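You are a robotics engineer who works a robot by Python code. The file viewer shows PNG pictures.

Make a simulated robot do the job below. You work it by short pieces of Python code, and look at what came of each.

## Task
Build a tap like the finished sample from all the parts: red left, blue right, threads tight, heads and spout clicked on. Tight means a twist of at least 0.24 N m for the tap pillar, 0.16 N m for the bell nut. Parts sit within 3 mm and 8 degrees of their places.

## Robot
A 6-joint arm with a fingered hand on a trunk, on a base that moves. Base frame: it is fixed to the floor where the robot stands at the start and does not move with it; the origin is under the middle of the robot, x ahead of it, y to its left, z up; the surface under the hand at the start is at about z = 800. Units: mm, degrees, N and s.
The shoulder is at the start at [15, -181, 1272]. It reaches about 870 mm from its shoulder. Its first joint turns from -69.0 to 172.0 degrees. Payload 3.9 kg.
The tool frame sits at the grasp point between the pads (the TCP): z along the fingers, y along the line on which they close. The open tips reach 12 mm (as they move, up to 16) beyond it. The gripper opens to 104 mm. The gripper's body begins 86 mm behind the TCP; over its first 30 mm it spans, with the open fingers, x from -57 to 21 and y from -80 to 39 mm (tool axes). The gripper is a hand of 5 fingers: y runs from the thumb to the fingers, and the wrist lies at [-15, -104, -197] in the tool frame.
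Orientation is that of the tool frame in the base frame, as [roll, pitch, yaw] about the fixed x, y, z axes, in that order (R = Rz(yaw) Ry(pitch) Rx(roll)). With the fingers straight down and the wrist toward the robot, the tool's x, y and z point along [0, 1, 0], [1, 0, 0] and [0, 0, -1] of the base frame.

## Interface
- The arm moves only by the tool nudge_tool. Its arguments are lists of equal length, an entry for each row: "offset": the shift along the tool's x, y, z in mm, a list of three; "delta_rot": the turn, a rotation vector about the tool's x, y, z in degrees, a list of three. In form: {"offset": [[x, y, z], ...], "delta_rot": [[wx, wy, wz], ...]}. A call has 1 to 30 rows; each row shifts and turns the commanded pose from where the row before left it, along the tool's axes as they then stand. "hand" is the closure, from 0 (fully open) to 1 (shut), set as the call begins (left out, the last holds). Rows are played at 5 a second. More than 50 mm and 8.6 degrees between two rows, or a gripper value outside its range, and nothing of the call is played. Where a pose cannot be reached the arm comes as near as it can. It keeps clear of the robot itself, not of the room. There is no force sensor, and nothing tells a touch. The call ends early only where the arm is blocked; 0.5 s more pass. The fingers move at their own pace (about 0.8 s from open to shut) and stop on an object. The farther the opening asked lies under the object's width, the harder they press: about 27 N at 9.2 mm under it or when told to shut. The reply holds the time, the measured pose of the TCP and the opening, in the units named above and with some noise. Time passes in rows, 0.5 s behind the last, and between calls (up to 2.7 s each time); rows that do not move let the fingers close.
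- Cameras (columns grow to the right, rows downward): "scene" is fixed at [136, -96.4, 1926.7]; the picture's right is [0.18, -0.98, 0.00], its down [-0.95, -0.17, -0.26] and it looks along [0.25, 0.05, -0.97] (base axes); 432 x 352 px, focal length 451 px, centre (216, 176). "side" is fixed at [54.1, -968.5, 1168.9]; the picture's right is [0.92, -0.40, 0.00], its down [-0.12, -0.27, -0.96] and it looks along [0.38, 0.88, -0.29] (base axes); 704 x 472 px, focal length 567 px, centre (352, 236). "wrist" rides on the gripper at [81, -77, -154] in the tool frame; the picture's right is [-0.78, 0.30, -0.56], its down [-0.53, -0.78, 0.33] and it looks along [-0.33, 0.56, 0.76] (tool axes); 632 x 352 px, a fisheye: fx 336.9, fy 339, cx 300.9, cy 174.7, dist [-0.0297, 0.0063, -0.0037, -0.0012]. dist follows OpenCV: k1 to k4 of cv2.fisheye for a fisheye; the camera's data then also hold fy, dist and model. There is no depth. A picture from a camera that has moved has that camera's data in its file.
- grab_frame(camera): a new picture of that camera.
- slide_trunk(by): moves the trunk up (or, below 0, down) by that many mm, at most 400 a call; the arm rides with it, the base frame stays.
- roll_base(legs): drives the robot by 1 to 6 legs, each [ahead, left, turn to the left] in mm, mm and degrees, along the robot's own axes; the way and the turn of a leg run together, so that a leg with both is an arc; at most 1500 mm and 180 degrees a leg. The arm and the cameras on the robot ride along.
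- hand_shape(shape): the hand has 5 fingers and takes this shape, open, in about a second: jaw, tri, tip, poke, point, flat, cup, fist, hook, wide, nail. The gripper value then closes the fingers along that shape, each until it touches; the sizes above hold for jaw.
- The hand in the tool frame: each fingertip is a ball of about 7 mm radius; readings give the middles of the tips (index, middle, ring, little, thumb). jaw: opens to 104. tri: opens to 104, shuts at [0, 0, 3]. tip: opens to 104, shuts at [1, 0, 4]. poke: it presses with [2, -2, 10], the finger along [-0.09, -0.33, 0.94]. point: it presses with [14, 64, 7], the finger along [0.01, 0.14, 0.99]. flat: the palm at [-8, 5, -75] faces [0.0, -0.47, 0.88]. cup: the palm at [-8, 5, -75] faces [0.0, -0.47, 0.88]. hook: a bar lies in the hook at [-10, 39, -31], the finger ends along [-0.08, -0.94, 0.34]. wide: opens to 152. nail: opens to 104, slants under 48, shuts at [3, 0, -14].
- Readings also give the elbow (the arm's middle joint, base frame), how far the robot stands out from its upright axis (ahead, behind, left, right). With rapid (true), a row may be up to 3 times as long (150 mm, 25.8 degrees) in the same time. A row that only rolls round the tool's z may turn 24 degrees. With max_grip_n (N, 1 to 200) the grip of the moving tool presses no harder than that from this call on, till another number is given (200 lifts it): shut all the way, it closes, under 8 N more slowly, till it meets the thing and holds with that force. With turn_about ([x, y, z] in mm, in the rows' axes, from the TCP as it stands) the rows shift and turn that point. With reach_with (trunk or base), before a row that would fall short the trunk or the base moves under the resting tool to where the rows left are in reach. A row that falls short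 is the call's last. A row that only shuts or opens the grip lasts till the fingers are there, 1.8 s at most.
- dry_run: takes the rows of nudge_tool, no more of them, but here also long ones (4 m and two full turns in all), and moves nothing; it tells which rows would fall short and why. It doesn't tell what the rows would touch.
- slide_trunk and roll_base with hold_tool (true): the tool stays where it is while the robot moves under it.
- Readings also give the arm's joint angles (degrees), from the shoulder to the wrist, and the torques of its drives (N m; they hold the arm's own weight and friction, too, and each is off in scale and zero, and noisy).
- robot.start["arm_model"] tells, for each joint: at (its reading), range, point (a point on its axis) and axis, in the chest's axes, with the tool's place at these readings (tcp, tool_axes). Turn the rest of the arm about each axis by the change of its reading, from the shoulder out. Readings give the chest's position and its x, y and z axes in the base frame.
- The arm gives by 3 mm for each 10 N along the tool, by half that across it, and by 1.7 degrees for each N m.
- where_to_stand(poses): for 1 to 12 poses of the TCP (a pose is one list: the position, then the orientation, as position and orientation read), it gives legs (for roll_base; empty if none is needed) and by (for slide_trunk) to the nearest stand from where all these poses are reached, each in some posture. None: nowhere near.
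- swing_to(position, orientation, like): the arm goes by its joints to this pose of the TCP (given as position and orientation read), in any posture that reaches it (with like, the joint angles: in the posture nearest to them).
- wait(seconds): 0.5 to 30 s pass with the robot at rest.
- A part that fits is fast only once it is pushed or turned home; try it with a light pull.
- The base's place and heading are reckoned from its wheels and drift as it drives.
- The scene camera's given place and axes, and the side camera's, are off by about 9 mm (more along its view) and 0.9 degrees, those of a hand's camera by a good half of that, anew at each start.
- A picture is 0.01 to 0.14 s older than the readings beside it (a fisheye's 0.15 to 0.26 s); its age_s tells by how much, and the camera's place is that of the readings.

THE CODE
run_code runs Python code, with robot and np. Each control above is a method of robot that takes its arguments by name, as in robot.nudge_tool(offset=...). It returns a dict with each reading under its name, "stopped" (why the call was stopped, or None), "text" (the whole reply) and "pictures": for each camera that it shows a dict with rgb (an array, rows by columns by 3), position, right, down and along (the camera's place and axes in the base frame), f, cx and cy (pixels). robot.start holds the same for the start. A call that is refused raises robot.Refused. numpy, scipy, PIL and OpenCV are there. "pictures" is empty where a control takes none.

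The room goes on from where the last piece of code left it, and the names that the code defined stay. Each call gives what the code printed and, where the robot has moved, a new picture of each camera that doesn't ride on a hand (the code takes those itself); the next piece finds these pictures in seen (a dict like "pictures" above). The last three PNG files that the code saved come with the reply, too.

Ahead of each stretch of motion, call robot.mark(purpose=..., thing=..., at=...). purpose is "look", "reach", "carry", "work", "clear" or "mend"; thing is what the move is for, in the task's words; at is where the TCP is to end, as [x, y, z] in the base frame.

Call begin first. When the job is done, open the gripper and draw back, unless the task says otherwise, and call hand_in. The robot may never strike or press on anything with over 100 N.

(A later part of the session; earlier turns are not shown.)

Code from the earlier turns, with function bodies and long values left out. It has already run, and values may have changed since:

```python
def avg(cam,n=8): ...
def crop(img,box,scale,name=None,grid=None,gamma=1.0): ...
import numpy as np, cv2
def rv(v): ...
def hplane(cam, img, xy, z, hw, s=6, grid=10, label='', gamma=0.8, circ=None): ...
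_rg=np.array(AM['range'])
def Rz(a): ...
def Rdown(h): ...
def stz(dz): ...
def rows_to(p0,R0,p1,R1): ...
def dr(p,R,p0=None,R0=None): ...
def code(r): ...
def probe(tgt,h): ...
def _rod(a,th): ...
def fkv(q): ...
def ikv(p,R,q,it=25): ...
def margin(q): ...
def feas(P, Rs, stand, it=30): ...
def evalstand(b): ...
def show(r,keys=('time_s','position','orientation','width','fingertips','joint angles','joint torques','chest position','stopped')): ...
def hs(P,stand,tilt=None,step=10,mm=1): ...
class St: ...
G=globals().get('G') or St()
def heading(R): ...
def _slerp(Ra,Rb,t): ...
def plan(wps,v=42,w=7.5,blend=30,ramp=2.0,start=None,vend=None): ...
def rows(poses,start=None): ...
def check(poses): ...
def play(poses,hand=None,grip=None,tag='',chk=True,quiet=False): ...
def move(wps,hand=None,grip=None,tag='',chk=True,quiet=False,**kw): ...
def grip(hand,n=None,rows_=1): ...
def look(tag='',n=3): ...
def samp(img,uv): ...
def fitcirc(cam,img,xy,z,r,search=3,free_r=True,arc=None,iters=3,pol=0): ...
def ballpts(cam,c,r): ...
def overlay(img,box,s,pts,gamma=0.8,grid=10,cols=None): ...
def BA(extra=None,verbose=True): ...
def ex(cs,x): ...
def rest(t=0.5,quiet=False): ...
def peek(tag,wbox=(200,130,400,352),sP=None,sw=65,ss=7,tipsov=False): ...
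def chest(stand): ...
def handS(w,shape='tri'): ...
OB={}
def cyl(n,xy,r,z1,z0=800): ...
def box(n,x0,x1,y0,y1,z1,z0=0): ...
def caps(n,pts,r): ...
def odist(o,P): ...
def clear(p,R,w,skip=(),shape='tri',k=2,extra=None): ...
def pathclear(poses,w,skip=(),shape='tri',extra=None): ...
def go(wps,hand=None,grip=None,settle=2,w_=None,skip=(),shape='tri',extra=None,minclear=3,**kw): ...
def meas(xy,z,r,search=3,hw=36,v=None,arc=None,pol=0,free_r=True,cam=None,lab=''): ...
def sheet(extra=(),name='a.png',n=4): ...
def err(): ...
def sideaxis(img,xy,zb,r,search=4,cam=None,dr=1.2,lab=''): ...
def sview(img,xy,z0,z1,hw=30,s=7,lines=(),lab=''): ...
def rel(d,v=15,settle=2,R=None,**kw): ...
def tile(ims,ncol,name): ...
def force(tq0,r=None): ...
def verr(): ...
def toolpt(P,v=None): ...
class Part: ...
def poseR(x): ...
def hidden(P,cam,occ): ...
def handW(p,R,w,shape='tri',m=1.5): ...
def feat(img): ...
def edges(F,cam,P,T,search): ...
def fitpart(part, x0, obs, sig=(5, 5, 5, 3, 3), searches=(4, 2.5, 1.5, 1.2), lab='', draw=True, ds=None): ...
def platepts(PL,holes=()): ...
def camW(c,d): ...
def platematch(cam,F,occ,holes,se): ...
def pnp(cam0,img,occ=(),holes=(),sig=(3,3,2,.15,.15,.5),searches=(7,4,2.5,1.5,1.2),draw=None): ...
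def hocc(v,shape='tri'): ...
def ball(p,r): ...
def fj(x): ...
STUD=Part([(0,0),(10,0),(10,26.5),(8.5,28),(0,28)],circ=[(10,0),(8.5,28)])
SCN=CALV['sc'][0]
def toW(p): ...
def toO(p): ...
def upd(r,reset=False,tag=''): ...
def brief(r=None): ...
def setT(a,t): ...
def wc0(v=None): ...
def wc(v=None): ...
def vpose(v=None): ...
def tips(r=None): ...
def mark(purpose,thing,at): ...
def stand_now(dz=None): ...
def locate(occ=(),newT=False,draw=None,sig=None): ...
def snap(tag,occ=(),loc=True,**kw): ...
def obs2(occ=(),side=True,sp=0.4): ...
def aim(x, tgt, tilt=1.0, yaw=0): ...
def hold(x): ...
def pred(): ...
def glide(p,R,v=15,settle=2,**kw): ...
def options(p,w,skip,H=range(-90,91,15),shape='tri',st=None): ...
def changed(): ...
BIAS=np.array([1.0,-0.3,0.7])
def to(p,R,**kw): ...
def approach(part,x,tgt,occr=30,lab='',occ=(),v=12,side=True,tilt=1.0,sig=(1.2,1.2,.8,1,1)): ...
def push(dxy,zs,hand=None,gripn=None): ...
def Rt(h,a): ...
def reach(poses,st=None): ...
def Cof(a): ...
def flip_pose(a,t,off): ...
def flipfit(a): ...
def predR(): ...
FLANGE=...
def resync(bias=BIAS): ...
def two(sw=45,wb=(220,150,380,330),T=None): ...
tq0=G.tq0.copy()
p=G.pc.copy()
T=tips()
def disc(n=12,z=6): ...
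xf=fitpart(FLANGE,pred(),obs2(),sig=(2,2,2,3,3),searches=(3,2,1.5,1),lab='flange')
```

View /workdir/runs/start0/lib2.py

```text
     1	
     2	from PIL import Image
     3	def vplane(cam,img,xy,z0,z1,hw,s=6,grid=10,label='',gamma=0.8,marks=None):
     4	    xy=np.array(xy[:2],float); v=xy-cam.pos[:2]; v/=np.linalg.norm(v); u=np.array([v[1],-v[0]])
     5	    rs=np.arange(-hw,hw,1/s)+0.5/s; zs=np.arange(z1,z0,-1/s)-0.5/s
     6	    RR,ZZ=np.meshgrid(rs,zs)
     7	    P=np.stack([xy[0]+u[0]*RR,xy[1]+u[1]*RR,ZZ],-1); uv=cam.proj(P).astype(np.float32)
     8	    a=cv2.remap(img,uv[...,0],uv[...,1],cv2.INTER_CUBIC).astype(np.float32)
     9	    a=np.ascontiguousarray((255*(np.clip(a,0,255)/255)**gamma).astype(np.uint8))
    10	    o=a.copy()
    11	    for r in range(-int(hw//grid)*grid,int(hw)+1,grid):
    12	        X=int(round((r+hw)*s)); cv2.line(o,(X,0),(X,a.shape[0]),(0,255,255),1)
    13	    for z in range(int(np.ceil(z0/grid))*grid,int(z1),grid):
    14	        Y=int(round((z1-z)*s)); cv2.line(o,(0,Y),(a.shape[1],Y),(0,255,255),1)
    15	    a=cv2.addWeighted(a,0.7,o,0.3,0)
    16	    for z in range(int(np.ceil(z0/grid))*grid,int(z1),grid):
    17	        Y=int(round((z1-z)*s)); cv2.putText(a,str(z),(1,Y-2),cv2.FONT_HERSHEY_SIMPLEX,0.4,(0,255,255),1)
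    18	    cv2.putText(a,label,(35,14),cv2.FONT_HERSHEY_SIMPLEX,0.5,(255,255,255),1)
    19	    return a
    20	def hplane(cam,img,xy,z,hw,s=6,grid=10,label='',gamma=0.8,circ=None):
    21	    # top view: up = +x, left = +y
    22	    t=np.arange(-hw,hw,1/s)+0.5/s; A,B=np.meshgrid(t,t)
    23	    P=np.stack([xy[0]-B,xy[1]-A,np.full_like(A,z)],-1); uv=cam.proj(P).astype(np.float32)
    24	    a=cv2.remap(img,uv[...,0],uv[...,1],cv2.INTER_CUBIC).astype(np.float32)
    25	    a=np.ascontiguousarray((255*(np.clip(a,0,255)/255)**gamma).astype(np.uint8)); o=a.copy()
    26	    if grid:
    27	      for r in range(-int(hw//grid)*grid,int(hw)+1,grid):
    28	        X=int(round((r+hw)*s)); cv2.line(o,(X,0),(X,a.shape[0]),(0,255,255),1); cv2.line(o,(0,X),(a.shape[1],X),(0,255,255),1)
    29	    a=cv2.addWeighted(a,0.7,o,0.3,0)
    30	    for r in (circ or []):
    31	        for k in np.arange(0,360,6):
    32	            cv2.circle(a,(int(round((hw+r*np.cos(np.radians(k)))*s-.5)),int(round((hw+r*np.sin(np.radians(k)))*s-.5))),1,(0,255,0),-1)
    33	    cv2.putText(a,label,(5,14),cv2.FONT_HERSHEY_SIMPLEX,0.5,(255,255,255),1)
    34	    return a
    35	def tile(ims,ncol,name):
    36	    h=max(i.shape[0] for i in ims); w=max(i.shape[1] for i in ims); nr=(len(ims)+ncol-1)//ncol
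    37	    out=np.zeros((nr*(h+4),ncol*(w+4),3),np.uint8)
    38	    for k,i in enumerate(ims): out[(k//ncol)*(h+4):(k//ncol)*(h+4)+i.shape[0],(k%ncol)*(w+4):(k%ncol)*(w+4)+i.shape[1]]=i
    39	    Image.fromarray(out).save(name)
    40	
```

View /workdir/runs/start0/lib3.py

```text
     1	
     2	AM=robot.start['arm_model']
     3	JI=[0,1,3,4,5,6]
     4	_pt=np.array(AM['point']); _ax=np.array(AM['axis']); _at=np.array(AM['at']); _rg=np.array(AM['range'])
     5	_T0=np.array(AM['tool_axes']).T
     6	def fk(q,st=None,pts=False):
     7	    st=st or robot.start
     8	    C=np.array(st['chest axes']).T; c=np.array(st['chest position'])
     9	    R=np.eye(3); t=np.zeros(3); P=[]; A=[]
    10	    for j in range(7):
    11	        P.append(c+C@(R@_pt[j]+t)); A.append(C@R@_ax[j])
    12	        if j==2: continue
    13	        Rj=rv(_ax[j]/np.linalg.norm(_ax[j])*(q[j]-_at[j]))
    14	        t=t+R@(_pt[j]-Rj@_pt[j]); R=R@Rj
    15	    p=c+C@(R@np.array(AM['tcp'])+t); Rt=C@R@_T0
    16	    if pts: return p,Rt,np.array(P),np.array(A)
    17	    return p,Rt
    18	def jac(q,st=None):
    19	    p,R,P,A=fk(q,st,True)
    20	    return p,R,np.array([np.r_[np.cross(A[j],p-P[j]),A[j]] for j in JI]).T
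    21	def ik(p,R,q0,st=None,it=40):
    22	    q=np.array(q0,float)
    23	    for i in range(it):
    24	        pp,RR,J=jac(q,st)
    25	        e=np.r_[p-pp,Rot.from_matrix(R@RR.T).as_rotvec()*200]
    26	        if np.linalg.norm(e)<0.05: break
    27	        J=J.copy(); J[3:]*=200
    28	        d=np.degrees(np.linalg.solve(J.T@J+25*np.eye(6),J.T@e)); m=np.abs(d).max()
    29	        if m>15: d*=15/m
    30	        q[JI]+=d; q=np.clip(q,_rg[:,0],_rg[:,1])
    31	    return q,np.linalg.norm(e)
    32	def Rz(a): return rv([0,0,a])
    33	RD=np.array([[0,1,0],[1,0,0],[0,0,-1.]]).T
    34	def Rdown(h): return Rz(h)@RD   # h = heading of tool y (thumb->fingers), 0 = +x, CCW positive
    35	
```

View /workdir/runs/start0/lib4.py

```text
     1	
     2	_axn=_ax/np.maximum(np.linalg.norm(_ax,axis=1,keepdims=True),1e-9)
     3	def _rod(a,th):
     4	    K=np.array([[0,-a[2],a[1]],[a[2],0,-a[0]],[-a[1],a[0],0]])
     5	    return np.eye(3)+np.sin(th)[:,None,None]*K+(1-np.cos(th))[:,None,None]*(K@K)
     6	def fkv(q):
     7	    # chest frame, q (N,7)
     8	    N=len(q); R=np.tile(np.eye(3),(N,1,1)); t=np.zeros((N,3)); P=[];A=[];RS=[];TS=[]
     9	    for j in JI:
    10	        P.append(R@_pt[j]+t); A.append(R@_axn[j])
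    11	        Rj=_rod(_axn[j],np.radians(q[:,j]-_at[j]))
    12	        t=t+np.einsum('nij,nj->ni',R,_pt[j]-Rj@_pt[j]); R=R@Rj; RS.append(R); TS.append(t)
    13	    return R@np.array(AM['tcp'])+t, R@_T0, np.stack(P,1), np.stack(A,1), RS, TS
    14	def ikv(p,R,q,it=25):
    15	    q=q.copy()
    16	    for i in range(it+1):
    17	        pp,RR,P,A,_,_=fkv(q)
    18	        E=R@RR.transpose(0,2,1); w=Rot.from_matrix(E).as_rotvec()
    19	        e=np.concatenate([p-pp,w*200],1); en=np.linalg.norm(e,axis=1)
    20	        if i==it or en.max()<0.05: break
    21	        J=np.concatenate([np.cross(A,pp[:,None]-P),A*200],2).transpose(0,2,1)
    22	        H=J.transpose(0,2,1)@J+np.eye(6)*(4+en[:,None,None]*8)
    23	        d=np.degrees(np.linalg.solve(H,(J.transpose(0,2,1)@e[...,None]))[...,0])
    24	        m=np.abs(d).max(1,keepdims=True); d*=np.minimum(1,20/np.maximum(m,1e-9))
    25	        q[:,JI]+=d; q=np.clip(q,_rg[:,0],_rg[:,1])
    26	    return q,en
    27	CH0=np.array(robot.start['chest axes']).T; CP0=np.array(robot.start['chest position'])
    28	def chest(stand):
    29	    bx,by,th,dz=stand; Q=Rz(th)
    30	    return Q@(CP0-[0.8,3.8,0])+[bx,by,dz], Q@CH0
    31	def margin(q):
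    32	    m=np.minimum(q[:,JI]-_rg[JI,0],_rg[JI,1]-q[:,JI]).min(1)
    33	    m=np.minimum(m,q[:,1]+9+(q[:,0]-13)*0.25)   # body
    34	    m=np.minimum(m,75-q[:,1]); m=np.minimum(m,(q[:,3]-28)); m=np.minimum(m,-q[:,5]-12)
    35	    return m
    36	
```

View /workdir/runs/start0/lib5.py

```text
     1	
     2	class St: pass
     3	G=globals().get('G') or St()
     4	if not hasattr(G,'log'): G.log=[]; G.views=[]
     5	def upd(r,reset=False,tag=''):
     6	    G.r=r; G.p=np.array(r['position'],float); G.R=RofO(r['orientation'])
     7	    G.log.append({k:v for k,v in r.items() if k not in('pictures','text')}|{'tag':tag})
     8	    if reset: G.pc=G.p.copy(); G.Rc=G.R.copy()
     9	def heading(R): return np.degrees(np.arctan2(R[1,1],R[0,1]))
    10	def brief(r=None):
    11	    r=r or G.r; R=RofO(r['orientation'])
    12	    print('t',r['time_s'],'p',r['position'],'h %.1f'%heading(R),'z-ax',R[:,2].round(3).tolist(),'w',r['width'],'| p-cmd',(np.array(r['position'])-G.pc).round(1),'rot',np.degrees(Rot.from_matrix(R@G.Rc.T).as_rotvec()).round(2),'|',r['stopped'] or '', r.get('fell short','') or '')
    13	def _slerp(Ra,Rb,t): return Rot.from_rotvec(Rot.from_matrix(Rb@Ra.T).as_rotvec()*t).as_matrix()@Ra
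    14	def plan(wps,v=42,w=7.5,blend=30,ramp=2.0,start=None,vend=None):
    15	    W=[start or (G.pc,G.Rc)]+[(np.array(p,float),R) for p,R in wps]
    16	    def lerp(a,b,t): return (a[0]+(b[0]-a[0])*t,_slerp(a[1],b[1],t))
    17	    def dist(a,b): return max(np.linalg.norm(b[0]-a[0]),np.degrees(Rot.from_matrix(b[1]@a[1].T).magnitude())*v/w,1e-6)
    18	    D=[W[0]]; cur=W[0]
    19	    for i in range(1,len(W)):
    20	        if i<len(W)-1:
    21	            d0=dist(W[i-1],W[i]); d1=dist(W[i],W[i+1]); b=min(blend,d0*0.5,d1*0.5)
    22	            a=lerp(W[i],W[i-1],b/d0); c=lerp(W[i],W[i+1],b/d1)
    23	            D+=[lerp(cur,a,t) for t in np.linspace(0,1,21)[1:]]
    24	            D+=[lerp(lerp(a,W[i],t),lerp(W[i],c,t),t) for t in np.linspace(0,1,11)[1:]]; cur=c
    25	        else: D+=[lerp(cur,W[i],t) for t in np.linspace(0,1,21)[1:]]
    26	    s=np.r_[0,np.cumsum([dist(D[i],D[i+1]) for i in range(len(D)-1)])]/v
    27	    T=s[-1]; N=max(1,int(np.ceil(T-1e-6)))
    28	    while True:
    29	        k=np.arange(N)+0.5; prof=np.minimum(1,np.minimum(k,N-k)/ramp) if ramp else np.ones(N)
    30	        if prof.sum()>=T-1e-6: break
    31	        N+=1
    32	    ss=np.cumsum(prof)/prof.sum()*T; out=[]
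    33	    for x in ss:
    34	        i=min(np.searchsorted(s,x,side='right')-1,len(D)-2); out.append(lerp(D[i],D[i+1],min(1,(x-s[i])/(s[i+1]-s[i]))))
    35	    return out
    36	def rows(poses,start=None):
    37	    p,R=start or (G.pc,G.Rc); O=[];Dr=[]
    38	    for p1,R1 in poses:
    39	        O.append((R.T@(p1-p)).round(4).tolist()); Dr.append(np.degrees(Rot.from_matrix(R.T@R1).as_rotvec()).round(4).tolist()); p,R=p1,R1
    40	    return O,Dr
    41	def check(poses):
    42	    ps=poses if len(poses)<=30 else [poses[int(round(i))] for i in np.linspace(0,len(poses)-1,30)]
    43	    O,Dr=rows(ps); r=robot.dry_run(offset=O,delta_rot=Dr); t=r.get('would fall short')
    44	    return None if (t is None or 'row' not in str(t) or str(t).startswith('no')) else t
    45	def play(poses,hand=None,grip=None,tag='',chk=True,quiet=False):
    46	    if chk:
    47	        t=check(poses)
    48	        if t: raise RuntimeError('dry run: '+t)
    49	    for i in range(0,len(poses),30):
    50	        ps=poses[i:i+30]; O,Dr=rows(ps); kw={}
    51	        if hand is not None and i==0: kw['hand']=float(hand); G.hand=hand
    52	        if grip is not None and i==0: kw['max_grip_n']=grip
    53	        r=robot.nudge_tool(offset=O,delta_rot=Dr,**kw)
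    54	        G.pc,G.Rc=ps[-1][0].copy(),ps[-1][1].copy(); upd(r,tag=tag)
    55	        if r['stopped']:
    56	            print(r['text']); G.pc=G.p.copy(); G.Rc=G.R.copy(); raise RuntimeError('stopped: '+str(r['stopped']))
    57	    if not quiet: brief()
    58	    return r
    59	def move(wps,hand=None,grip=None,tag='',chk=True,quiet=False,**kw): return play(plan(wps,**kw),hand,grip,tag,chk,quiet)
    60	def grip(hand,n=None,rows_=1): return play([(G.pc,G.Rc)]*rows_,hand,n,'grip',False)
    61	def look(tag='',n=3):
    62	    q=avg('wrist',n); q.pop('f32'); q['tag']=tag; q['r']={k:v for k,v in G.r.items() if k not in('pictures','text')}; G.views.append(q); G.v=q
    63	    return q
    64	
```

View /workdir/runs/start0/lib6.py

```text
     1	
     2	from scipy.ndimage import map_coordinates, gaussian_filter1d
     3	def samp(img,uv):
     4	    uv=np.asarray(uv,np.float32); sh=uv.shape[:-1]
     5	    o=cv2.remap(img.astype(np.float32),uv[...,0].reshape(sh[0],-1),uv[...,1].reshape(sh[0],-1),cv2.INTER_CUBIC,borderMode=cv2.BORDER_REPLICATE)
     6	    return o.reshape(sh+(3,))
     7	def fitcirc(cam,img,xy,z,r,search=3,free_r=True,arc=None,iters=3,pol=0):
     8	    c=np.array(xy[:2],float); an=np.radians(np.arange(0,360,5.) if arc is None else np.arange(arc[0],arc[1],3.)); U=np.c_[np.cos(an),np.sin(an)]
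     9	    for it in range(iters):
    10	        t=np.arange(-search,search+1e-6,0.1)
    11	        P=c+U[:,None]*(r+t)[None,:,None]; uv=cam.proj(np.concatenate([P,np.full(P.shape[:2]+(1,),z)],-1))
    12	        ok=((uv[...,0]>1)&(uv[...,0]<img.shape[1]-2)&(uv[...,1]>1)&(uv[...,1]<img.shape[0]-2)).all(1)
    13	        g=gaussian_filter1d(samp(img,uv),2,axis=1,order=1,mode='nearest')
    14	        m=np.linalg.norm(g,axis=2) if pol==0 else np.maximum(0,pol*g.sum(2))
    15	        k=m.argmax(1); wgt=np.sqrt(np.minimum(m.max(1),np.median(m.max(1))*1.5)); ok&=(k>1)&(k<len(t)-2)
    16	        E=(c+U*(r+t[k])[:,None])[ok]; wg=wgt[ok]/wgt[ok].mean()
    17	        f=lambda x:(np.linalg.norm(E-x[:2],axis=1)-(x[2] if free_r else r))*wg
    18	        s=least_squares(f,np.r_[c,r],loss='cauchy',f_scale=0.3); c=s.x[:2]
    19	        if free_r: r=s.x[2]
    20	        search=max(1.2,search*0.6)
    21	    return c,r,np.median(np.abs(s.fun))
    22	
```

View /workdir/runs/start0/lib7.py

```text
     1	
     2	def handS(w,shape='tri'):
     3	    f=lambda a: np.interp(w,[0,47,72,102],a)
     4	    S=[]
     5	    def chain(pts):
     6	        for (a,ra),(b,rb) in zip(pts[:-1],pts[1:]):
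     7	            for t in np.linspace(0,1,4): S.append(np.r_[np.array(a)*(1-t)+np.array(b)*t,ra*(1-t)+rb*t])
     8	    xs=(9,-9) if shape=='tri' else (1,)
     9	    for x in xs: chain([((x,w/2+7.5,4),7.5),((x,f([22,44,54,63]),f([-2,-2,-5.5,-8])),7.5),((x,f([40,53,59,65]),f([-24,-28,-33,-35])),8.5),((x,36,-80),10)])
    10	    chain([((0,-w/2-8,3),8.5),((0,f([-20,-39,-48.5,-57]),-15),8.5),((0,f([-28,-40,-46,-50]),-48),9.5),((0,-38,-78),13),((0,-50,-105),16)])
    11	    cur=[(-28,0),(-46,-5)]+([] if shape=='tri' else [(-11,0)])
    12	    for x,dz in cur: chain([((x,30,-80),9),((x,22+dz,-30+dz),8.5),((x+3,-2,-38+dz),7.5),((x+5,-7,-55+dz),7)])
    13	    for x in (-42,-18,6): chain([((x,28,-88),14),((x,-20,-108),18),((x,-55,-135),20)])
    14	    chain([((-15,-62,-143),36),((-15,-104,-197),48)])
    15	    chain([((85,-84,-163),24),((30,-80,-160),14)])
    16	    return np.array(S)
    17	OB={}
    18	def cyl(n,xy,r,z1,z0=800): OB[n]=('c',np.array(xy[:2],float),r,z0,z1)
    19	def box(n,x0,x1,y0,y1,z1,z0=0): OB[n]=('b',np.array([x0,y0,z0],float),np.array([x1,y1,z1],float))
    20	def caps(n,pts,r): OB[n]=('s',np.array(pts,float),r)
    21	def odist(o,P):
    22	    if o[0]=='c':
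    23	        d=np.c_[np.linalg.norm(P[:,:2]-o[1],axis=1)-o[2],np.maximum(o[3]-P[:,2],P[:,2]-o[4])]
    24	    elif o[0]=='b': d=np.maximum(o[1]-P,P-o[2])
    25	    else: return np.linalg.norm(P[:,None]-o[1][None],axis=2).min(1)-o[2]
    26	    return np.linalg.norm(np.maximum(d,0),axis=1)+np.minimum(d.max(1),0)
    27	def clear(p,R,w,skip=(),shape='tri',k=2,extra=None):
    28	    S=handS(w,shape)
    29	    if extra is not None: S=np.r_[S,np.array(extra,float)]
    30	    P=np.array(p)+S[:,:3]@R.T
    31	    out=sorted([(round(float((odist(o,P)-S[:,3]).min()),1),n) for n,o in OB.items() if n not in skip and n.split('.')[0] not in skip])
    32	    return out[:k]
    33	def pathclear(poses,w,skip=(),shape='tri',extra=None):
    34	    ps=[(G.pc,G.Rc)]+list(poses); best={}
    35	    for (a,Ra),(b,Rb) in zip(ps[:-1],ps[1:]):
    36	        for t in (0.25,0.5,0.75,1):
    37	            for d,n in clear(a+(b-a)*t,_slerp(Ra,Rb,t),w,skip,shape,4,extra): best[n]=min(best.get(n,1e9),d)
    38	    return sorted([(d,n) for n,d in best.items()])[:3]
    39	def stand_now(dz=None):
    40	    x,y,h=G.r['robot x, y, heading']; return (x,y,h,(G.r['chest position'][2]-1271.8)/0.97 if dz is None else dz)
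    41	
```

View /workdir/runs/start0/lib8.py

```text
     1	
     2	def sideaxis(img,xy,zb,r,search=4,cam=None,dr=1.2,lab=''):
     3	    cam=cam or SD; xy=np.array(xy[:2],float); v=xy-cam.pos[:2]; v/=np.linalg.norm(v); u=np.array([v[1],-v[0]])
     4	    t=np.arange(-r-search-3,r+search+3,0.1); zs=np.arange(zb[0],zb[1]+.01,0.5); T,Z=np.meshgrid(t,zs)
     5	    a=samp(img,cam.proj(np.stack([xy[0]+u[0]*T,xy[1]+u[1]*T,Z],-1)))
     6	    a=np.concatenate([np.log(np.clip(a,0,None)+15)],-1)
     7	    ch=np.stack([a.mean(2)*1.0,(a[...,0]-a[...,2])*1.5],-1)
     8	    g=np.linalg.norm(gaussian_filter1d(ch,4,axis=1,order=1),axis=2).mean(0); g=np.sqrt(g)
     9	    best=max((np.interp(c-q,t,g)+np.interp(c+q,t,g),c,q) for c in np.arange(-search,search,0.05) for q in np.arange(r-dr,r+dr+.01,0.1))
    10	    print(lab,'side offset %.2f r %.2f'%best[1:],'u',u.round(2)); return best[1],u
    11	def sview(img,xy,z0,z1,hw=30,s=7,lines=(),lab=''):
    12	    a=vplane(SD,img,xy,z0,z1,hw,s,label=lab,grid=10)
    13	    for c,za,zb in lines: cv2.line(a,(int(round((hw+c)*s)),int((z1-za)*s)),(int(round((hw+c)*s)),int((z1-zb)*s)),(0,255,0),1)
    14	    return a
    15	def rel(d,v=15,settle=2,R=None,**kw):
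    16	    P=plan([(G.pc+np.array(d,float),G.Rc if R is None else R)],v=v)
    17	    return play(P+[P[-1]]*settle,chk=False,**kw)
    18	
```

View /workdir/runs/start0/lib9.py

```text
     1	
     2	class Part:
     3	    def __init__(s,prof,circ=None,sil=None):
     4	        s.prof=np.array(prof,float); s.circ=circ if circ is not None else [tuple(p) for p in prof if p[0]>0]
     5	        s.sil=sil if sil is not None else [(a,b) for a,b in zip(prof[:-1],prof[1:]) if b[1]-a[1]>2 and min(a[0],b[0])>0]
     6	        s.z0=s.prof[:,1].min(); s.rm=s.prof[:,0].max(); s.z1=s.prof[:,1].max()
     7	        s.mask=np.zeros((int((s.z1-s.z0)*10)+3,int(s.rm*10)+3),np.uint8)
     8	        cv2.fillPoly(s.mask,[np.round((s.prof-[0,s.z0])*10).astype(np.int32)],1)
     9	        m=np.c_[s.mask[:,::-1],s.mask]; m=cv2.erode(np.pad(m,4),np.ones((7,7),np.uint8))[4:-4,4:-4]; s.er=m[:,s.mask.shape[1]:]
    10	    def inside(s,L,dil=False):
    11	        r=(np.hypot(L[...,0],L[...,1])*10).astype(int); z=((L[...,2]-s.z0)*10).astype(int)
    12	        ok=(r<s.mask.shape[1])&(z>=0)&(z<s.mask.shape[0]); o=np.zeros(r.shape,bool); o[ok]=(s.mask if dil else s.er)[z[ok],r[ok]]>0; return o
    13	    def samples(s,camL):
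    14	        P=[];T=[]
    15	        for c in s.circ:
    16	            r,z=c[:2]; n=max(16,int(2*np.pi*r/1.6)); a=np.arange(n)*2*np.pi/n
    17	            P.append(np.c_[r*np.cos(a),r*np.sin(a),np.full(n,z)]); T.append(np.c_[-np.sin(a),np.cos(a),np.zeros(n)])
    18	        D=np.hypot(*camL[:2]); az=np.arctan2(camL[1],camL[0])
    19	        for (r0,z0),(r1,z1) in s.sil:
    20	            k=(r1-r0)/(z1-z0); cs=(r0+k*(camL[2]-z0))/D
    21	            if abs(cs)>=1: continue
    22	            t=np.linspace(0.05,0.95,max(2,int((z1-z0)/1.6)))
    23	            for sg in (-1,1):
    24	                a=az+sg*np.arccos(cs); r=r0+(r1-r0)*t
    25	                P.append(np.c_[r*np.cos(a),r*np.sin(a),z0+(z1-z0)*t]); T.append(np.tile([k*np.cos(a),k*np.sin(a),1.],(len(t),1)))
    26	        P=np.concatenate(P); T=np.concatenate(T)
    27	        d=camL-P; d/=np.linalg.norm(d,axis=1,keepdims=True); t=np.arange(0.5,110,0.5)
    28	        vis=~s.inside(P[:,None]+d[:,None]*t[None,:,None]).any(1)
    29	        return P[vis],T[vis]
    30	def poseR(x): return rv([x[3],x[4],0])
    31	def hidden(P,cam,occ):
    32	    d=cam.pos-P; D=np.linalg.norm(d,axis=1,keepdims=True); d=d/D; h=np.zeros(len(P),bool)
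    33	    for o in occ:
    34	        if isinstance(o,np.ndarray):
    35	            q=o[None,:,:3]-P[:,None]; t=(q*d[:,None]).sum(2); dist=np.linalg.norm(q-t[...,None]*d[:,None],axis=2)
    36	            h|=((dist<o[None,:,3])&(t>-1)&(t<D-30)).any(1)
    37	        else:
    38	            part,x=o; t=np.arange(1,260,1.5); Pw=P[:,None]+d[:,None]*t[None,:,None]
    39	            for e in ([0,0,0],[1.5,0,0],[-1.5,0,0],[0,1.5,0],[0,-1.5,0]): h|=part.inside((Pw+e-x[:3])@poseR(x),True).any(1)
    40	    return h
    41	def handW(p,R,w,shape='tri',m=1.5):
    42	    S=handS(w,shape)[:-8]; return np.c_[p+S[:,:3]@R.T,S[:,3]+m]
    43	def feat(img):
    44	    a=np.log(img.astype(np.float32)+25); return np.stack([a.mean(2),(a[...,0]-a[...,2])*1.5,(a[...,0]-a[...,1])*1.5],-1).astype(np.float32)
    45	def edges(F,cam,P,T,search):
    46	    uv=cam.proj(P); t2=cam.proj(P+T*0.2)-uv; t2/=np.linalg.norm(t2,axis=1,keepdims=True)+1e-9; n=np.c_[-t2[:,1],t2[:,0]]
    47	    s=np.arange(-search-1,search+1.001,0.1); q=uv[:,None]+n[:,None]*s[None,:,None]
    48	    ok=((q[...,0]>1)&(q[...,0]<F.shape[1]-2)&(q[...,1]>1)&(q[...,1]<F.shape[0]-2)).all(1)&(((P-cam.pos)@cam.R[:,2])>10)
    49	    q=np.clip(q,0,2000)
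    50	    a=sum(samp(F,q+t2[:,None]*k) for k in (-0.8,0,0.8))/3
    51	    g=np.linalg.norm(gaussian_filter1d(a,3,axis=1,order=1,mode='nearest'),axis=2)*10
    52	    pk=np.zeros_like(g); pk[:,1:-1]=np.where((g[:,1:-1]>=g[:,2:])&(g[:,1:-1]>g[:,:-2]),g[:,1:-1],0); pk[:,np.abs(s)>search]=0
    53	    sc_=np.sqrt(pk)*np.exp(-0.5*(s/(0.8*search))**2); k=sc_.argmax(1); st=pk[np.arange(len(k)),k]
    54	    ok&=st>0.03
    55	    return uv+n*s[k][:,None],n,np.minimum(1,st/0.15),ok
    56	def fitpart(part,x0,obs,sig=(5,5,5,3,3),searches=(4,2.5,1.5,1.2),lab='',draw=True,ds=None):
    57	    # obs: list of (cam,img,occluders,sigma_px)
    58	    x0=np.array(x0,float); x=x0.copy(); Fs=[feat(o[1]) for o in obs]; sig=np.array(sig,float)
    59	    for se in searches:
    60	        M=[]
    61	        for (cam,img,occ,sp),F in zip(obs,Fs):
    62	            R=poseR(x); L,T=part.samples((cam.pos-x[:3])@R); P=x[:3]+L@R.T; v=~hidden(P,cam,occ); L,T,P=L[v],T[v],P[v]
    63	            if len(L)==0: M.append(None); continue
    64	            ppm=cam.f/np.linalg.norm(cam.pos-x[:3])
    65	            E,n,w,ok=edges(F,cam,P,T@R.T,max(1.0,se*ppm)); M.append((cam,L[ok],E[ok],n[ok],w[ok]/sp,L))
    66	        def f(y):
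    67	            R=poseR(y); r=[((m[0].proj(y[:3]+m[1]@R.T)-m[2])*m[3]).sum(1)*m[4] for m in M if m is not None]
    68	            r=np.concatenate(r); r=np.sign(r)*np.sqrt(np.log1p(r*r))
    69	            return np.r_[r*0.35,(y-x0)/sig]
    70	        s=least_squares(f,x); x=s.x
    71	    cov=np.linalg.inv(s.jac.T@s.jac)
    72	    print(lab,'pose',x.round(2),'sd',np.sqrt(np.diag(cov)).round(2),'n',[0 if m is None else len(m[1]) for m in M])
    73	    if draw:
    74	        for m,o in zip(M,obs):
    75	            if m is None: continue
    76	            uv=m[0].proj(x[:3]+m[5]@poseR(x).T); lo=np.maximum(uv.min(0)-8,0).astype(int); hi=np.minimum(uv.max(0)+9,o[1].shape[1::-1]).astype(int)
    77	            if (hi-lo).min()<4: continue
    78	            G.ims.append(overlay(o[1],(lo[0],lo[1],hi[0],hi[1]),max(2,int((ds or 460)/(hi-lo).max())),[uv],grid=None))
    79	    return x
    80	PL=dict(dot=55.,wx=95.,sy=148.5,far=55.,near=145.,left=150.,right=191.,ins=13.,rd=8.,rw=20.5,rs=13.5,rsc=4.75,wy=0.,sx=0.)
    81	X0,Y0,Z0=382.,-25.,830.
    82	def platepts(PL,holes=()):
    83	    P=[];T=[];W=[]
    84	    def circ(x,y,z,r,n,w):
    85	        a=np.arange(n)*2*np.pi/n; P.append(np.c_[X0+x+r*np.cos(a),Y0+y+r*np.sin(a),np.full(n,z)]); T.append(np.c_[-np.sin(a),np.cos(a),np.zeros(n)]); W.append(np.full(n,w))
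    86	    def line(a,b,n,w):
    87	        t=np.linspace(0.02,0.98,n)[:,None]; a=np.array([X0+a[0],Y0+a[1],Z0]); b=np.array([X0+b[0],Y0+b[1],Z0]); P.append(a+(b-a)*t); T.append(np.tile((b-a)/np.linalg.norm(b-a),(n,1))); W.append(np.full(n,w))
    88	    for y in (75,-75): circ(-PL['dot'],y,Z0+0.2,PL['rd'],32,1)
    89	    if 'W' in holes: circ(-PL['wx'],PL['wy'],Z0,PL['rw'],40,1)
    90	    if 'S' in holes: circ(PL['sx'],-PL['sy'],Z0,PL['rs'],32,1)
    91	    f,n,l,r=PL['far'],-PL['near'],PL['left'],-PL['right']; i=PL['ins']
    92	    for x in (f-i,n+i):
    93	        for y in (l-i,r+i): circ(x,y,Z0+0.8,PL['rsc'],20,0.6)
    94	    line((f,l),(f,r),60,.7); line((n,l),(n,r),60,.7); line((f,l),(n,l),40,.7); line((f,r),(n,r),40,.7)
    95	    return np.concatenate(P),np.concatenate(T),np.concatenate(W)
    96	def camW(c,d):
    97	    c=c.copy(); c.pos=c.pos+d[:3]; c.R=rv(d[3:6])@c.R; return c
    98	def platematch(cam,F,occ,holes,se):
    99	    P,T,W=platepts(PL,holes); idx=np.where(~hidden(P,cam,occ))[0]
   100	    E,n,w,ok=edges(F,cam,P[idx],T[idx],se); return idx[ok],E[ok],n[ok],(w*W[idx])[ok]
   101	def pnp(cam0,img,occ=(),holes=(),sig=(3,3,2,.15,.15,.5),searches=(7,4,2.5,1.5,1.2),draw=None):
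   102	    F=feat(img); d=np.zeros(6); P=platepts(PL,holes)[0]
   103	    for se in searches:
   104	        idx,E,n,w=platematch(camW(cam0,d),F,occ,holes,se)
   105	        def f(y):
   106	            r=((camW(cam0,y).proj(P[idx])-E)*n).sum(1)*w/max(0.3,se*0.15); return np.r_[np.sign(r)*np.sqrt(np.log1p(r*r))*0.5,y/np.array(sig)]
   107	        s=least_squares(f,d); d=s.x
   108	    c=camW(cam0,d); r=((c.proj(P[idx])-E)*n).sum(1); sd_=np.sqrt(np.diag(np.linalg.inv(s.jac.T@s.jac)))
   109	    if draw: Image.fromarray(overlay(img,(0,0,img.shape[1],img.shape[0]),2,[c.proj(P[idx])],grid=None,gamma=1)).save(draw)
   110	    return c,d,len(idx),np.median(np.abs(r)),sd_,(idx,E,n,w)
   111	
```

View /workdir/runs/start0/lib10.py

```text
     1	
     2	def toW(p): return Rz(G.Ta)@np.array(p,float)+G.Tt
     3	def toO(p): return (Rz(-G.Ta)@(np.array(p,float)-G.Tt))
     4	def upd(r,reset=False,tag=''):
     5	    G.r=r; G.p=toW(r['position']); G.R=Rz(G.Ta)@RofO(r['orientation'])
     6	    G.log.append({k:v for k,v in r.items() if k not in('pictures','text')}|{'tag':tag})
     7	    if reset: G.pc=G.p.copy(); G.Rc=G.R.copy()
     8	def brief(r=None):
     9	    print('t',G.r['time_s'],'p',G.p.round(1),'h %.1f'%heading(G.R),'z-ax',G.R[:,2].round(3).tolist(),'w',G.r['width'],'| p-cmd',(G.p-G.pc).round(1),'rot',np.degrees(Rot.from_matrix(G.R@G.Rc.T).as_rotvec()).round(2),'|',G.r['stopped'] or '')
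    10	def setT(a,t):
    11	    pc,Rc,p,R=toO(G.pc),Rz(-G.Ta)@G.Rc,toO(G.p),Rz(-G.Ta)@G.R
    12	    G.Ta,G.Tt=a,np.array(t,float); G.pc,G.Rc,G.p,G.R=toW(pc),Rz(a)@Rc,toW(p),Rz(a)@R
    13	def wc0(v=None):
    14	    c=Cam(v or G.v).adj(dW); c.pos=toW(c.pos); c.R=Rz(G.Ta)@c.R; return c
    15	def wc(v=None):
    16	    v=v or G.v
    17	    return v['cam'] if 'cam' in v else wc0(v)
    18	_c=Cam(G.views[0]); _a=_c.adj(dW); _dR=_c.R.T@_a.R; _dp=_c.R.T@(_a.pos-_c.pos)
    19	def vpose(v=None):
    20	    c=wc(v); R0=c.R@_dR.T; p0=c.pos-R0@_dp; R=R0@CR.T; return p0-R@CT,R
    21	def tips(r=None):
    22	    p,R=vpose(); return p+np.array(G.r['fingertips'])@R.T
    23	def mark(purpose,thing,at): robot.mark(purpose=purpose,thing=thing,at=toO(at).round(0).tolist())
    24	def stand_now(dz=None):
    25	    x,y,h=G.r['robot x, y, heading']; q=toW([x,y,0]); return (q[0],q[1],h+G.Ta,(G.r['chest position'][2]-1271.8)/0.97 if dz is None else dz)
    26	def locate(occ=(),newT=False,draw=None,sig=None):
    27	    v=G.v; v.pop('cam',None); c0=wc0(v); p,R=vpose(v); oc=[handW(p,R,v['r']['width'],G.shape,3)]+list(occ)+G.fixed
    28	    if newT: c,d,n,e,sd_,m=pnp(c0,v['rgb'],oc,G.holes,sig=(8,8,2,.15,.15,1.),searches=(14,9,6,4,2.5,1.5,1.2),draw=draw)
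    29	    else: c,d,n,e,sd_,m=pnp(c0,v['rgb'],oc,G.holes,sig=sig or (1.3,1.3,1.3,.1,.1,.12),searches=(5,3,2,1.5,1.2),draw=draw)
    30	    print('locate d',d.round(2),'n',n,'e %.2f'%e,'sd',sd_[:3].round(2))
    31	    if newT:
    32	        a=G.Ta+d[5]; pO=Cam(v).adj(dW).pos; t=c.pos-Rz(a)@pO; t[2]=G.Tt[2]; setT(a,t); print('T',round(a,2),t.round(1))
    33	    v['cam']=c; p,R=vpose(v); print('tool W',p.round(2),'-cmd',(p-G.pc).round(1)); G.occ=[handW(p,R,v['r']['width'],G.shape,1.5)]
    34	    return c
    35	def snap(tag,occ=(),loc=True,**kw):
    36	    look(tag); G.sd=avg('side',4)
    37	    if loc: locate(occ,**kw)
    38	    else: p,R=vpose(); G.occ=[handW(p,R,G.r['width'],G.shape,1.5)]; print('tool W',p.round(2),'-cmd',(p-G.pc).round(1))
    39	def obs2(occ=(),side=True,sp=0.4): return [(wc(),G.v['rgb'],G.occ+list(occ),sp)]+([(SD,G.sd['rgb'],G.occ+list(occ),0.45)] if side else [])
    40	
```

```python
G.ims=[]
mark('carry','flange onto the left stud',[385,50,841])
xf=approach(FLANGE,xf,[382.3,50,861.5],occr=34,lab='fl',occ=[(STUD,np.array([382.3,50,830,0,0.]))] if False else ())
hold(xf)
sheet([sview(G.sd['rgb'],(382.3,50),825,900,45,5),crop(G.v['rgb'],(200,130,400,340),3)],n=2)
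```

```text
t 124.0 p [384.3  49.5 873.2] h -14.8 z-ax [-0.01, -0.012, -1.0] w 28.4 | p-cmd [3.2 0.9 2.1] rot [-0.14  0.03  0.24] | 
locate d [-0.99  0.55 -1.11  0.02  0.04  0.01] n 92 e 0.18 sd [0.38 0.35 0.32]
tool W [383.88  49.41 872.77] -cmd [2.8 0.8 1.7]
pred [380.89  49.27 861.87  -0.29  -0.14]
fl pose [381.03  49.06 861.8   -0.04   0.12] sd [0.3  0.33 0.35 0.72 0.75] n [81, 131]
in hand [-0.91 -2.58 11.01] [-0.01 -0.01 -1.  ]
at 124 s; pictures: scene, side, a.png
```

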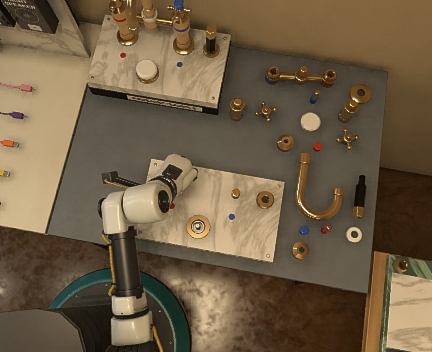

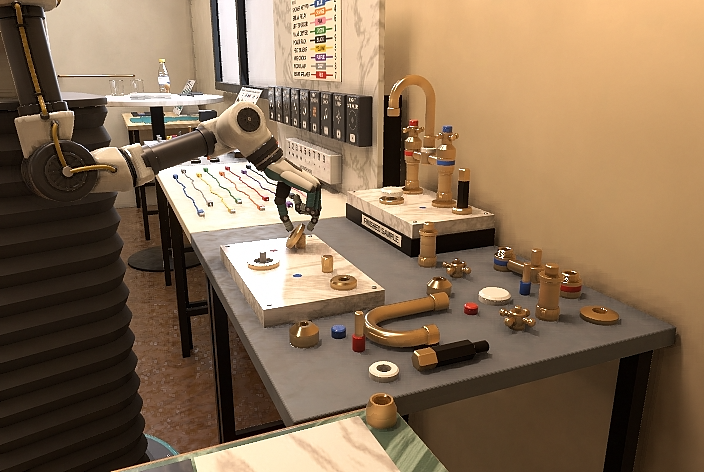

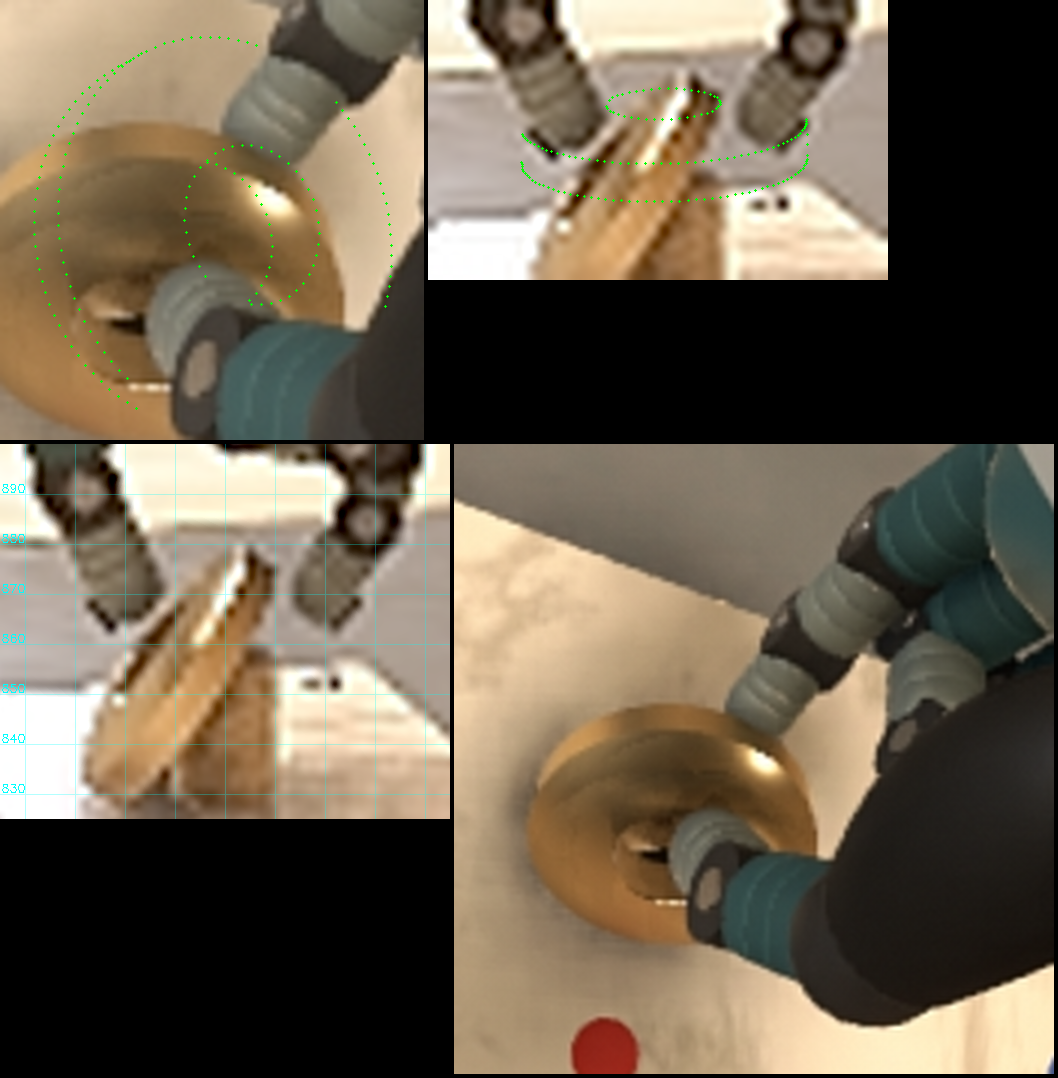

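```python
snap('lean',[ball([366,50,852],36)])
best=None
G.ims=[]
x=fitpart(FLANGE,[369,52,852,0,-55],obs2(),sig=(6,6,4,10,10),searches=(7,5,4,2.5,1.5,1.2),lab='lean')
print(poseR(x)[:,2].round(3), FLANGE.prof, FLANGE.circ)
sc=avg('scene',4)
sheet([hplane(SCN,sc['rgb'],(370,50),850,50,4)],n=3)
```

```text
locate d [-0.9   0.54 -1.2   0.01  0.04  0.02] n 87 e 0.19 sd [0.39 0.34 0.32]
tool W [383.98  49.39 872.69] -cmd [2.9 0.8 1.6]
lean pose [373.28  53.65 855.03  -7.71 -62.27] sd [0.16 0.3  0.38 1.03 0.57] n [143, 170]
[-0.88  0.11  0.46] [[11.   0. ]
 [27.6  0. ]
 [28.   0.4]
 [28.   7.7]
 [23.  10. ]
 [17.  11.7]
 [12.  12. ]
 [11.  11.3]] [(27.9, 0.1), (28, 7.7), (11.2, 11.8), (11.2, 0)]
at 124 s; pictures: a.png
```

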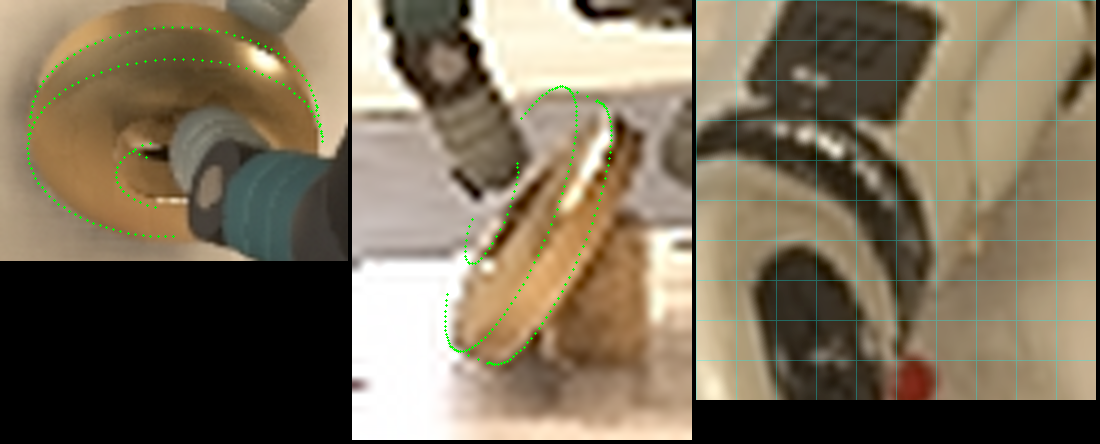

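```python
G.ims=[]
for x0 in ([377,51,851,0,-52],[377,51,851,-12,-52],[379,52,852,10,-55]):
    x=fitpart(FLANGE,x0,obs2(),sig=(6,6,4,10,10),searches=(4,3,2.5,1.5,1.2),lab='lean')
    R=poseR(x); a=np.arange(0,360,2); L=np.c_[27.9*np.cos(np.radians(a)),27.9*np.sin(np.radians(a)),0*a]; print(R[:,2].round(3),(x[:3]+L@R.T)[:,2].min().round(1))
sheet(n=4)
```

```text
lean pose [377.63  51.93 848.42  -8.64 -55.1 ] sd [0.21 0.27 0.38 1.   0.7 ] n [164, 172]
[-0.82  0.13  0.56] 825.4
lean pose [375.88  51.91 850.91 -15.54 -52.92] sd [0.11 0.22 0.31 0.72 0.45] n [169, 175]
[-0.79  0.23  0.57] 828.0
lean pose [377.36  53.81 850.48   8.16 -50.74] sd [0.2  0.28 0.36 0.97 0.73] n [136, 189]
[-0.77 -0.12  0.62] 828.7
at 124 s; pictures: a.png
```

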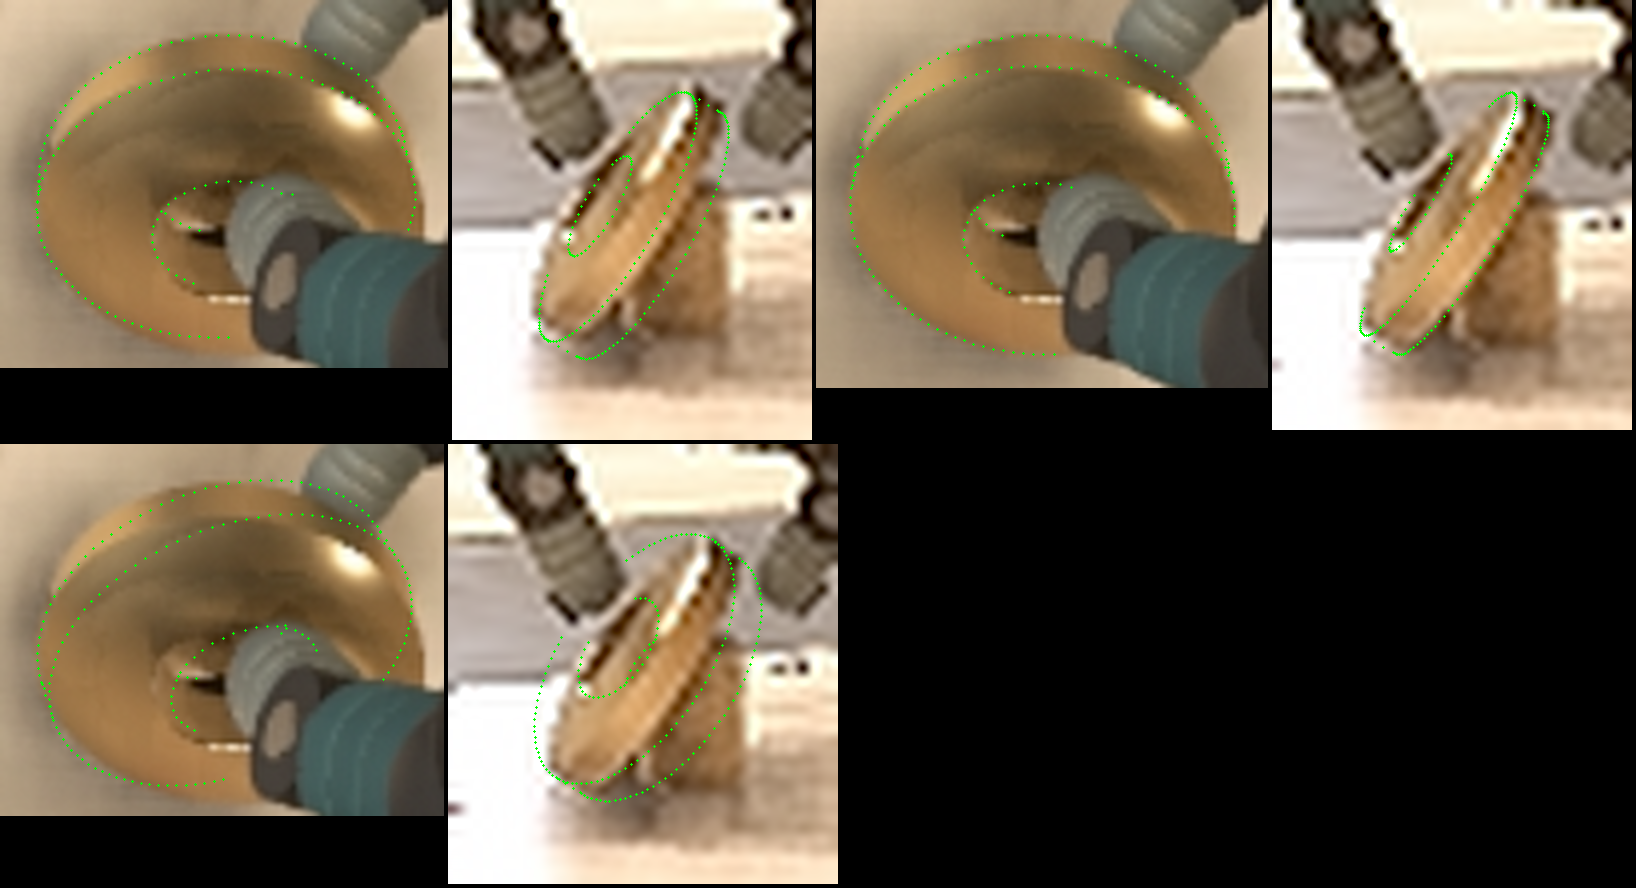

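```python
xl=np.array([375.88,51.91,851.5,-15.54,-52.92]); nl=poseR(xl)[:,2]; cl=xl[:3]+nl*3.8
dl=np.cross(nl,[0,0,1]); dl/=np.linalg.norm(dl); hl=np.degrees(np.arctan2(dl[1],dl[0])); print(cl,dl,hl,np.degrees(np.arccos(nl[2])))
print(G.r['joint angles'],_rg.tolist())
for h,As in ((hl,range(55,-35,-10)),(hl-180,range(-55,35,10))):
    ps=[(cl+[3,0,8],Rt(h,a)) for a in As]; m,q=reach(ps)
    for a,mm,qq,(p,R) in zip(As,m,q,ps): print(round(h),a,mm,qq.round(0),clear(p,R,60,('studL','fl1','table'),'tip'))
print(list(OB))
```

```text
[372.89  52.79 853.67] [ 0.28  0.96 -0.  ] 73.63508183011909 55.15449211079728
[-2.9, 6.8, 0.0, 105.7, -13.4, -71.9, 33.1] [[-66.0, 170.0], [-23.0, 147.0], [0.0, 0.0], [2.0, 144.0], [-164.0, 164.0], [-115.0, 115.0], [-172.0, 172.0]]
74 55 13.0 [-22.  16.   0. 110.  26. -25. -79.] [(21.1, 'plate'), (47.5, 'waste')]
74 45 21.0 [-19.  20.   0. 112.  29. -37. -71.] [(20.6, 'plate'), (50.3, 'waste')]
74 35 26.0 [-15.  24.   0. 112.  36. -47. -65.] [(20.3, 'plate'), (52.4, 'waste')]
74 25 31.0 [-11.  28.   0. 110.  43. -56. -61.] [(20.1, 'plate'), (54.1, 'waste')]
74 15 35.0 [ -6.  30.   0. 106.  51. -65. -58.] [(20.0, 'plate'), (54.8, 'waste')]
74 5 37.0 [  0.  31.   0. 100.  59. -73. -56.] [(20.1, 'plate'), (54.6, 'waste')]
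74 -5 33.0 [  7.  31.   0.  92.  64. -82. -55.] [(20.2, 'plate'), (54.3, 'waste')]
74 -15 25.0 [ 14.  30.   0.  82.  68. -90. -54.] [(20.3, 'plate'), (53.9, 'waste')]
74 -25 18.0 [ 22.  28.   0.  69.  70. -97. -55.] [(20.5, 'plate'), (53.7, 'waste')]
-106 -55 -5.0 [ -3. -10.   0.  77. -77. -72. 166.] [(5.6, 'plate'), (42.8, 'waste')]
-106 -45 -5.0 [ -0. -11.   0.  80. -68. -77. 152.] [(15.4, 'plate'), (46.7, 'waste')]
-106 -35 -4.0 [  3. -10.   0.  82. -59. -84. 140.] [(20.7, 'plate'), (49.4, 'waste')]
-106 -25 -1.0 [  7.  -8.   0.  82. -52. -92. 131.] [(20.5, 'plate'), (50.9, 'waste')]
-106 -15 2.0 [  12.   -6.    0.   79.  -45. -100.  124.] [(20.3, 'plate'), (51.4, 'waste')]
-106 -5 6.0 [  17.   -4.    0.   75.  -39. -108.  119.] [(20.2, 'plate'), (51.8, 'waste')]
-106 5 2.0 [  23.   -2.    0.   68.  -32. -113.  114.] [(20.1, 'plate'), (52.2, 'waste')]
-106 15 -20.0 [  29.    0.    0.   59.  -27. -115.  111.] [(20.0, 'plate'), (52.5, 'waste')]
-106 25 -20.0 [  36.    2.    0.   45.  -22. -115.  108.] [(20.1, 'plate'), (52.7, 'waste')]
['wall', 'table', 'plate', 'sample', 'sampletap', 'nbtable', 'studL', 'studR', 'capB', 'capR', 'plug', 'pil1', 'pil2', 'holder', 'bell1', 'bell2', 'ring', 'flF', 'cartB', 'cartR', 'brB', 'brR', 'brC', 'head1', 'head2', 'waste', 'waste.pin', 'bridge.bar', 'spout', 'spray']
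at 124 s; pictures: none, as the robot has not moved
```

```python
def partballs(x,rz):
    R=poseR(x); L=[]
    for r,z in rz:
        n=max(1,int(2*np.pi*r/3)); a=np.arange(n)*2*np.pi/n; L.append(np.c_[r*np.cos(a),r*np.sin(a),np.full(n,z)])
    return x[:3]+np.concatenate(L)@R.T
caps('fl1',partballs(xl,[(24,4),(19,7),(15,8),(15,4)]),4.2)
Rg=Rt(hl,45); pg=xl[:3]+nl*3.0-Rg@[0.5,-2,3.5]; pre=pg-Rg[:,2]*14
wps=[(G.pc+[0,0,26],G.Rc),(np.array([362,55,897.]),Rt(55,28)),(pre-Rg[:,2]*14-BIAS,Rg),(pre-BIAS,Rg)]
P=plan(wps,v=30,w=8,blend=20); print(len(P),pathclear(P,70,(),'tip'),check(P))
print(clear(pg,Rg,70,(),'tip',3))
mark('mend','flange leaning on the left stud',pg)
go(wps,hand=1-70/104,shape='tip',v=30,w=8,blend=20,minclear=2,settle=3)
snap('pre',[ball(cl,36)]); G.ims=[]
xl=fitpart(FLANGE,xl,obs2(),sig=(2,2,2,3,3),searches=(3,2,1.5,1.2),lab='lean'); print(toolpt(xl[:3]+poseR(xl)[:,2]*3).round(1),G.r['fingertips'])
sheet([crop(G.v['rgb'],(150,100,450,340),2)],n=3)
```

```text
16 [(9.2, 'fl1'), (24.2, 'plate'), (25.9, 'studL')] None
[(4.4, 'fl1'), (15.0, 'plate'), (23.5, 'studL')]
clear [(9.2, 'fl1'), (24.2, 'plate'), (25.9, 'studL')] 16
t 128.6 p [362.2  58.6 867.9] h 73.7 z-ax [0.678, -0.196, -0.708] w 71.9 | p-cmd [0.7 0.4 2.6] rot [0.23 0.04 0.03] | 
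locate d [-2.05  0.16 -0.44  0.01 -0.04  0.03] n 132 e 0.18 sd [0.12 0.28 0.26]
tool W [362.21  58.11 866.34] -cmd [ 0.7 -0.1  1.1]
lean pose [376.33  51.97 851.7  -15.44 -51.49] sd [0.3  0.11 0.14 0.68 0.56] n [226, 147]
[ 0.  -1.9 18.2] [[-0.2, 41.9, 4.0], [-8.3, -3.8, -47.9], [-25.0, -6.4, -56.1], [-36.7, -8.1, -62.0], [0.8, -42.8, 2.3]]
at 129 s; pictures: scene, side, a.png
```

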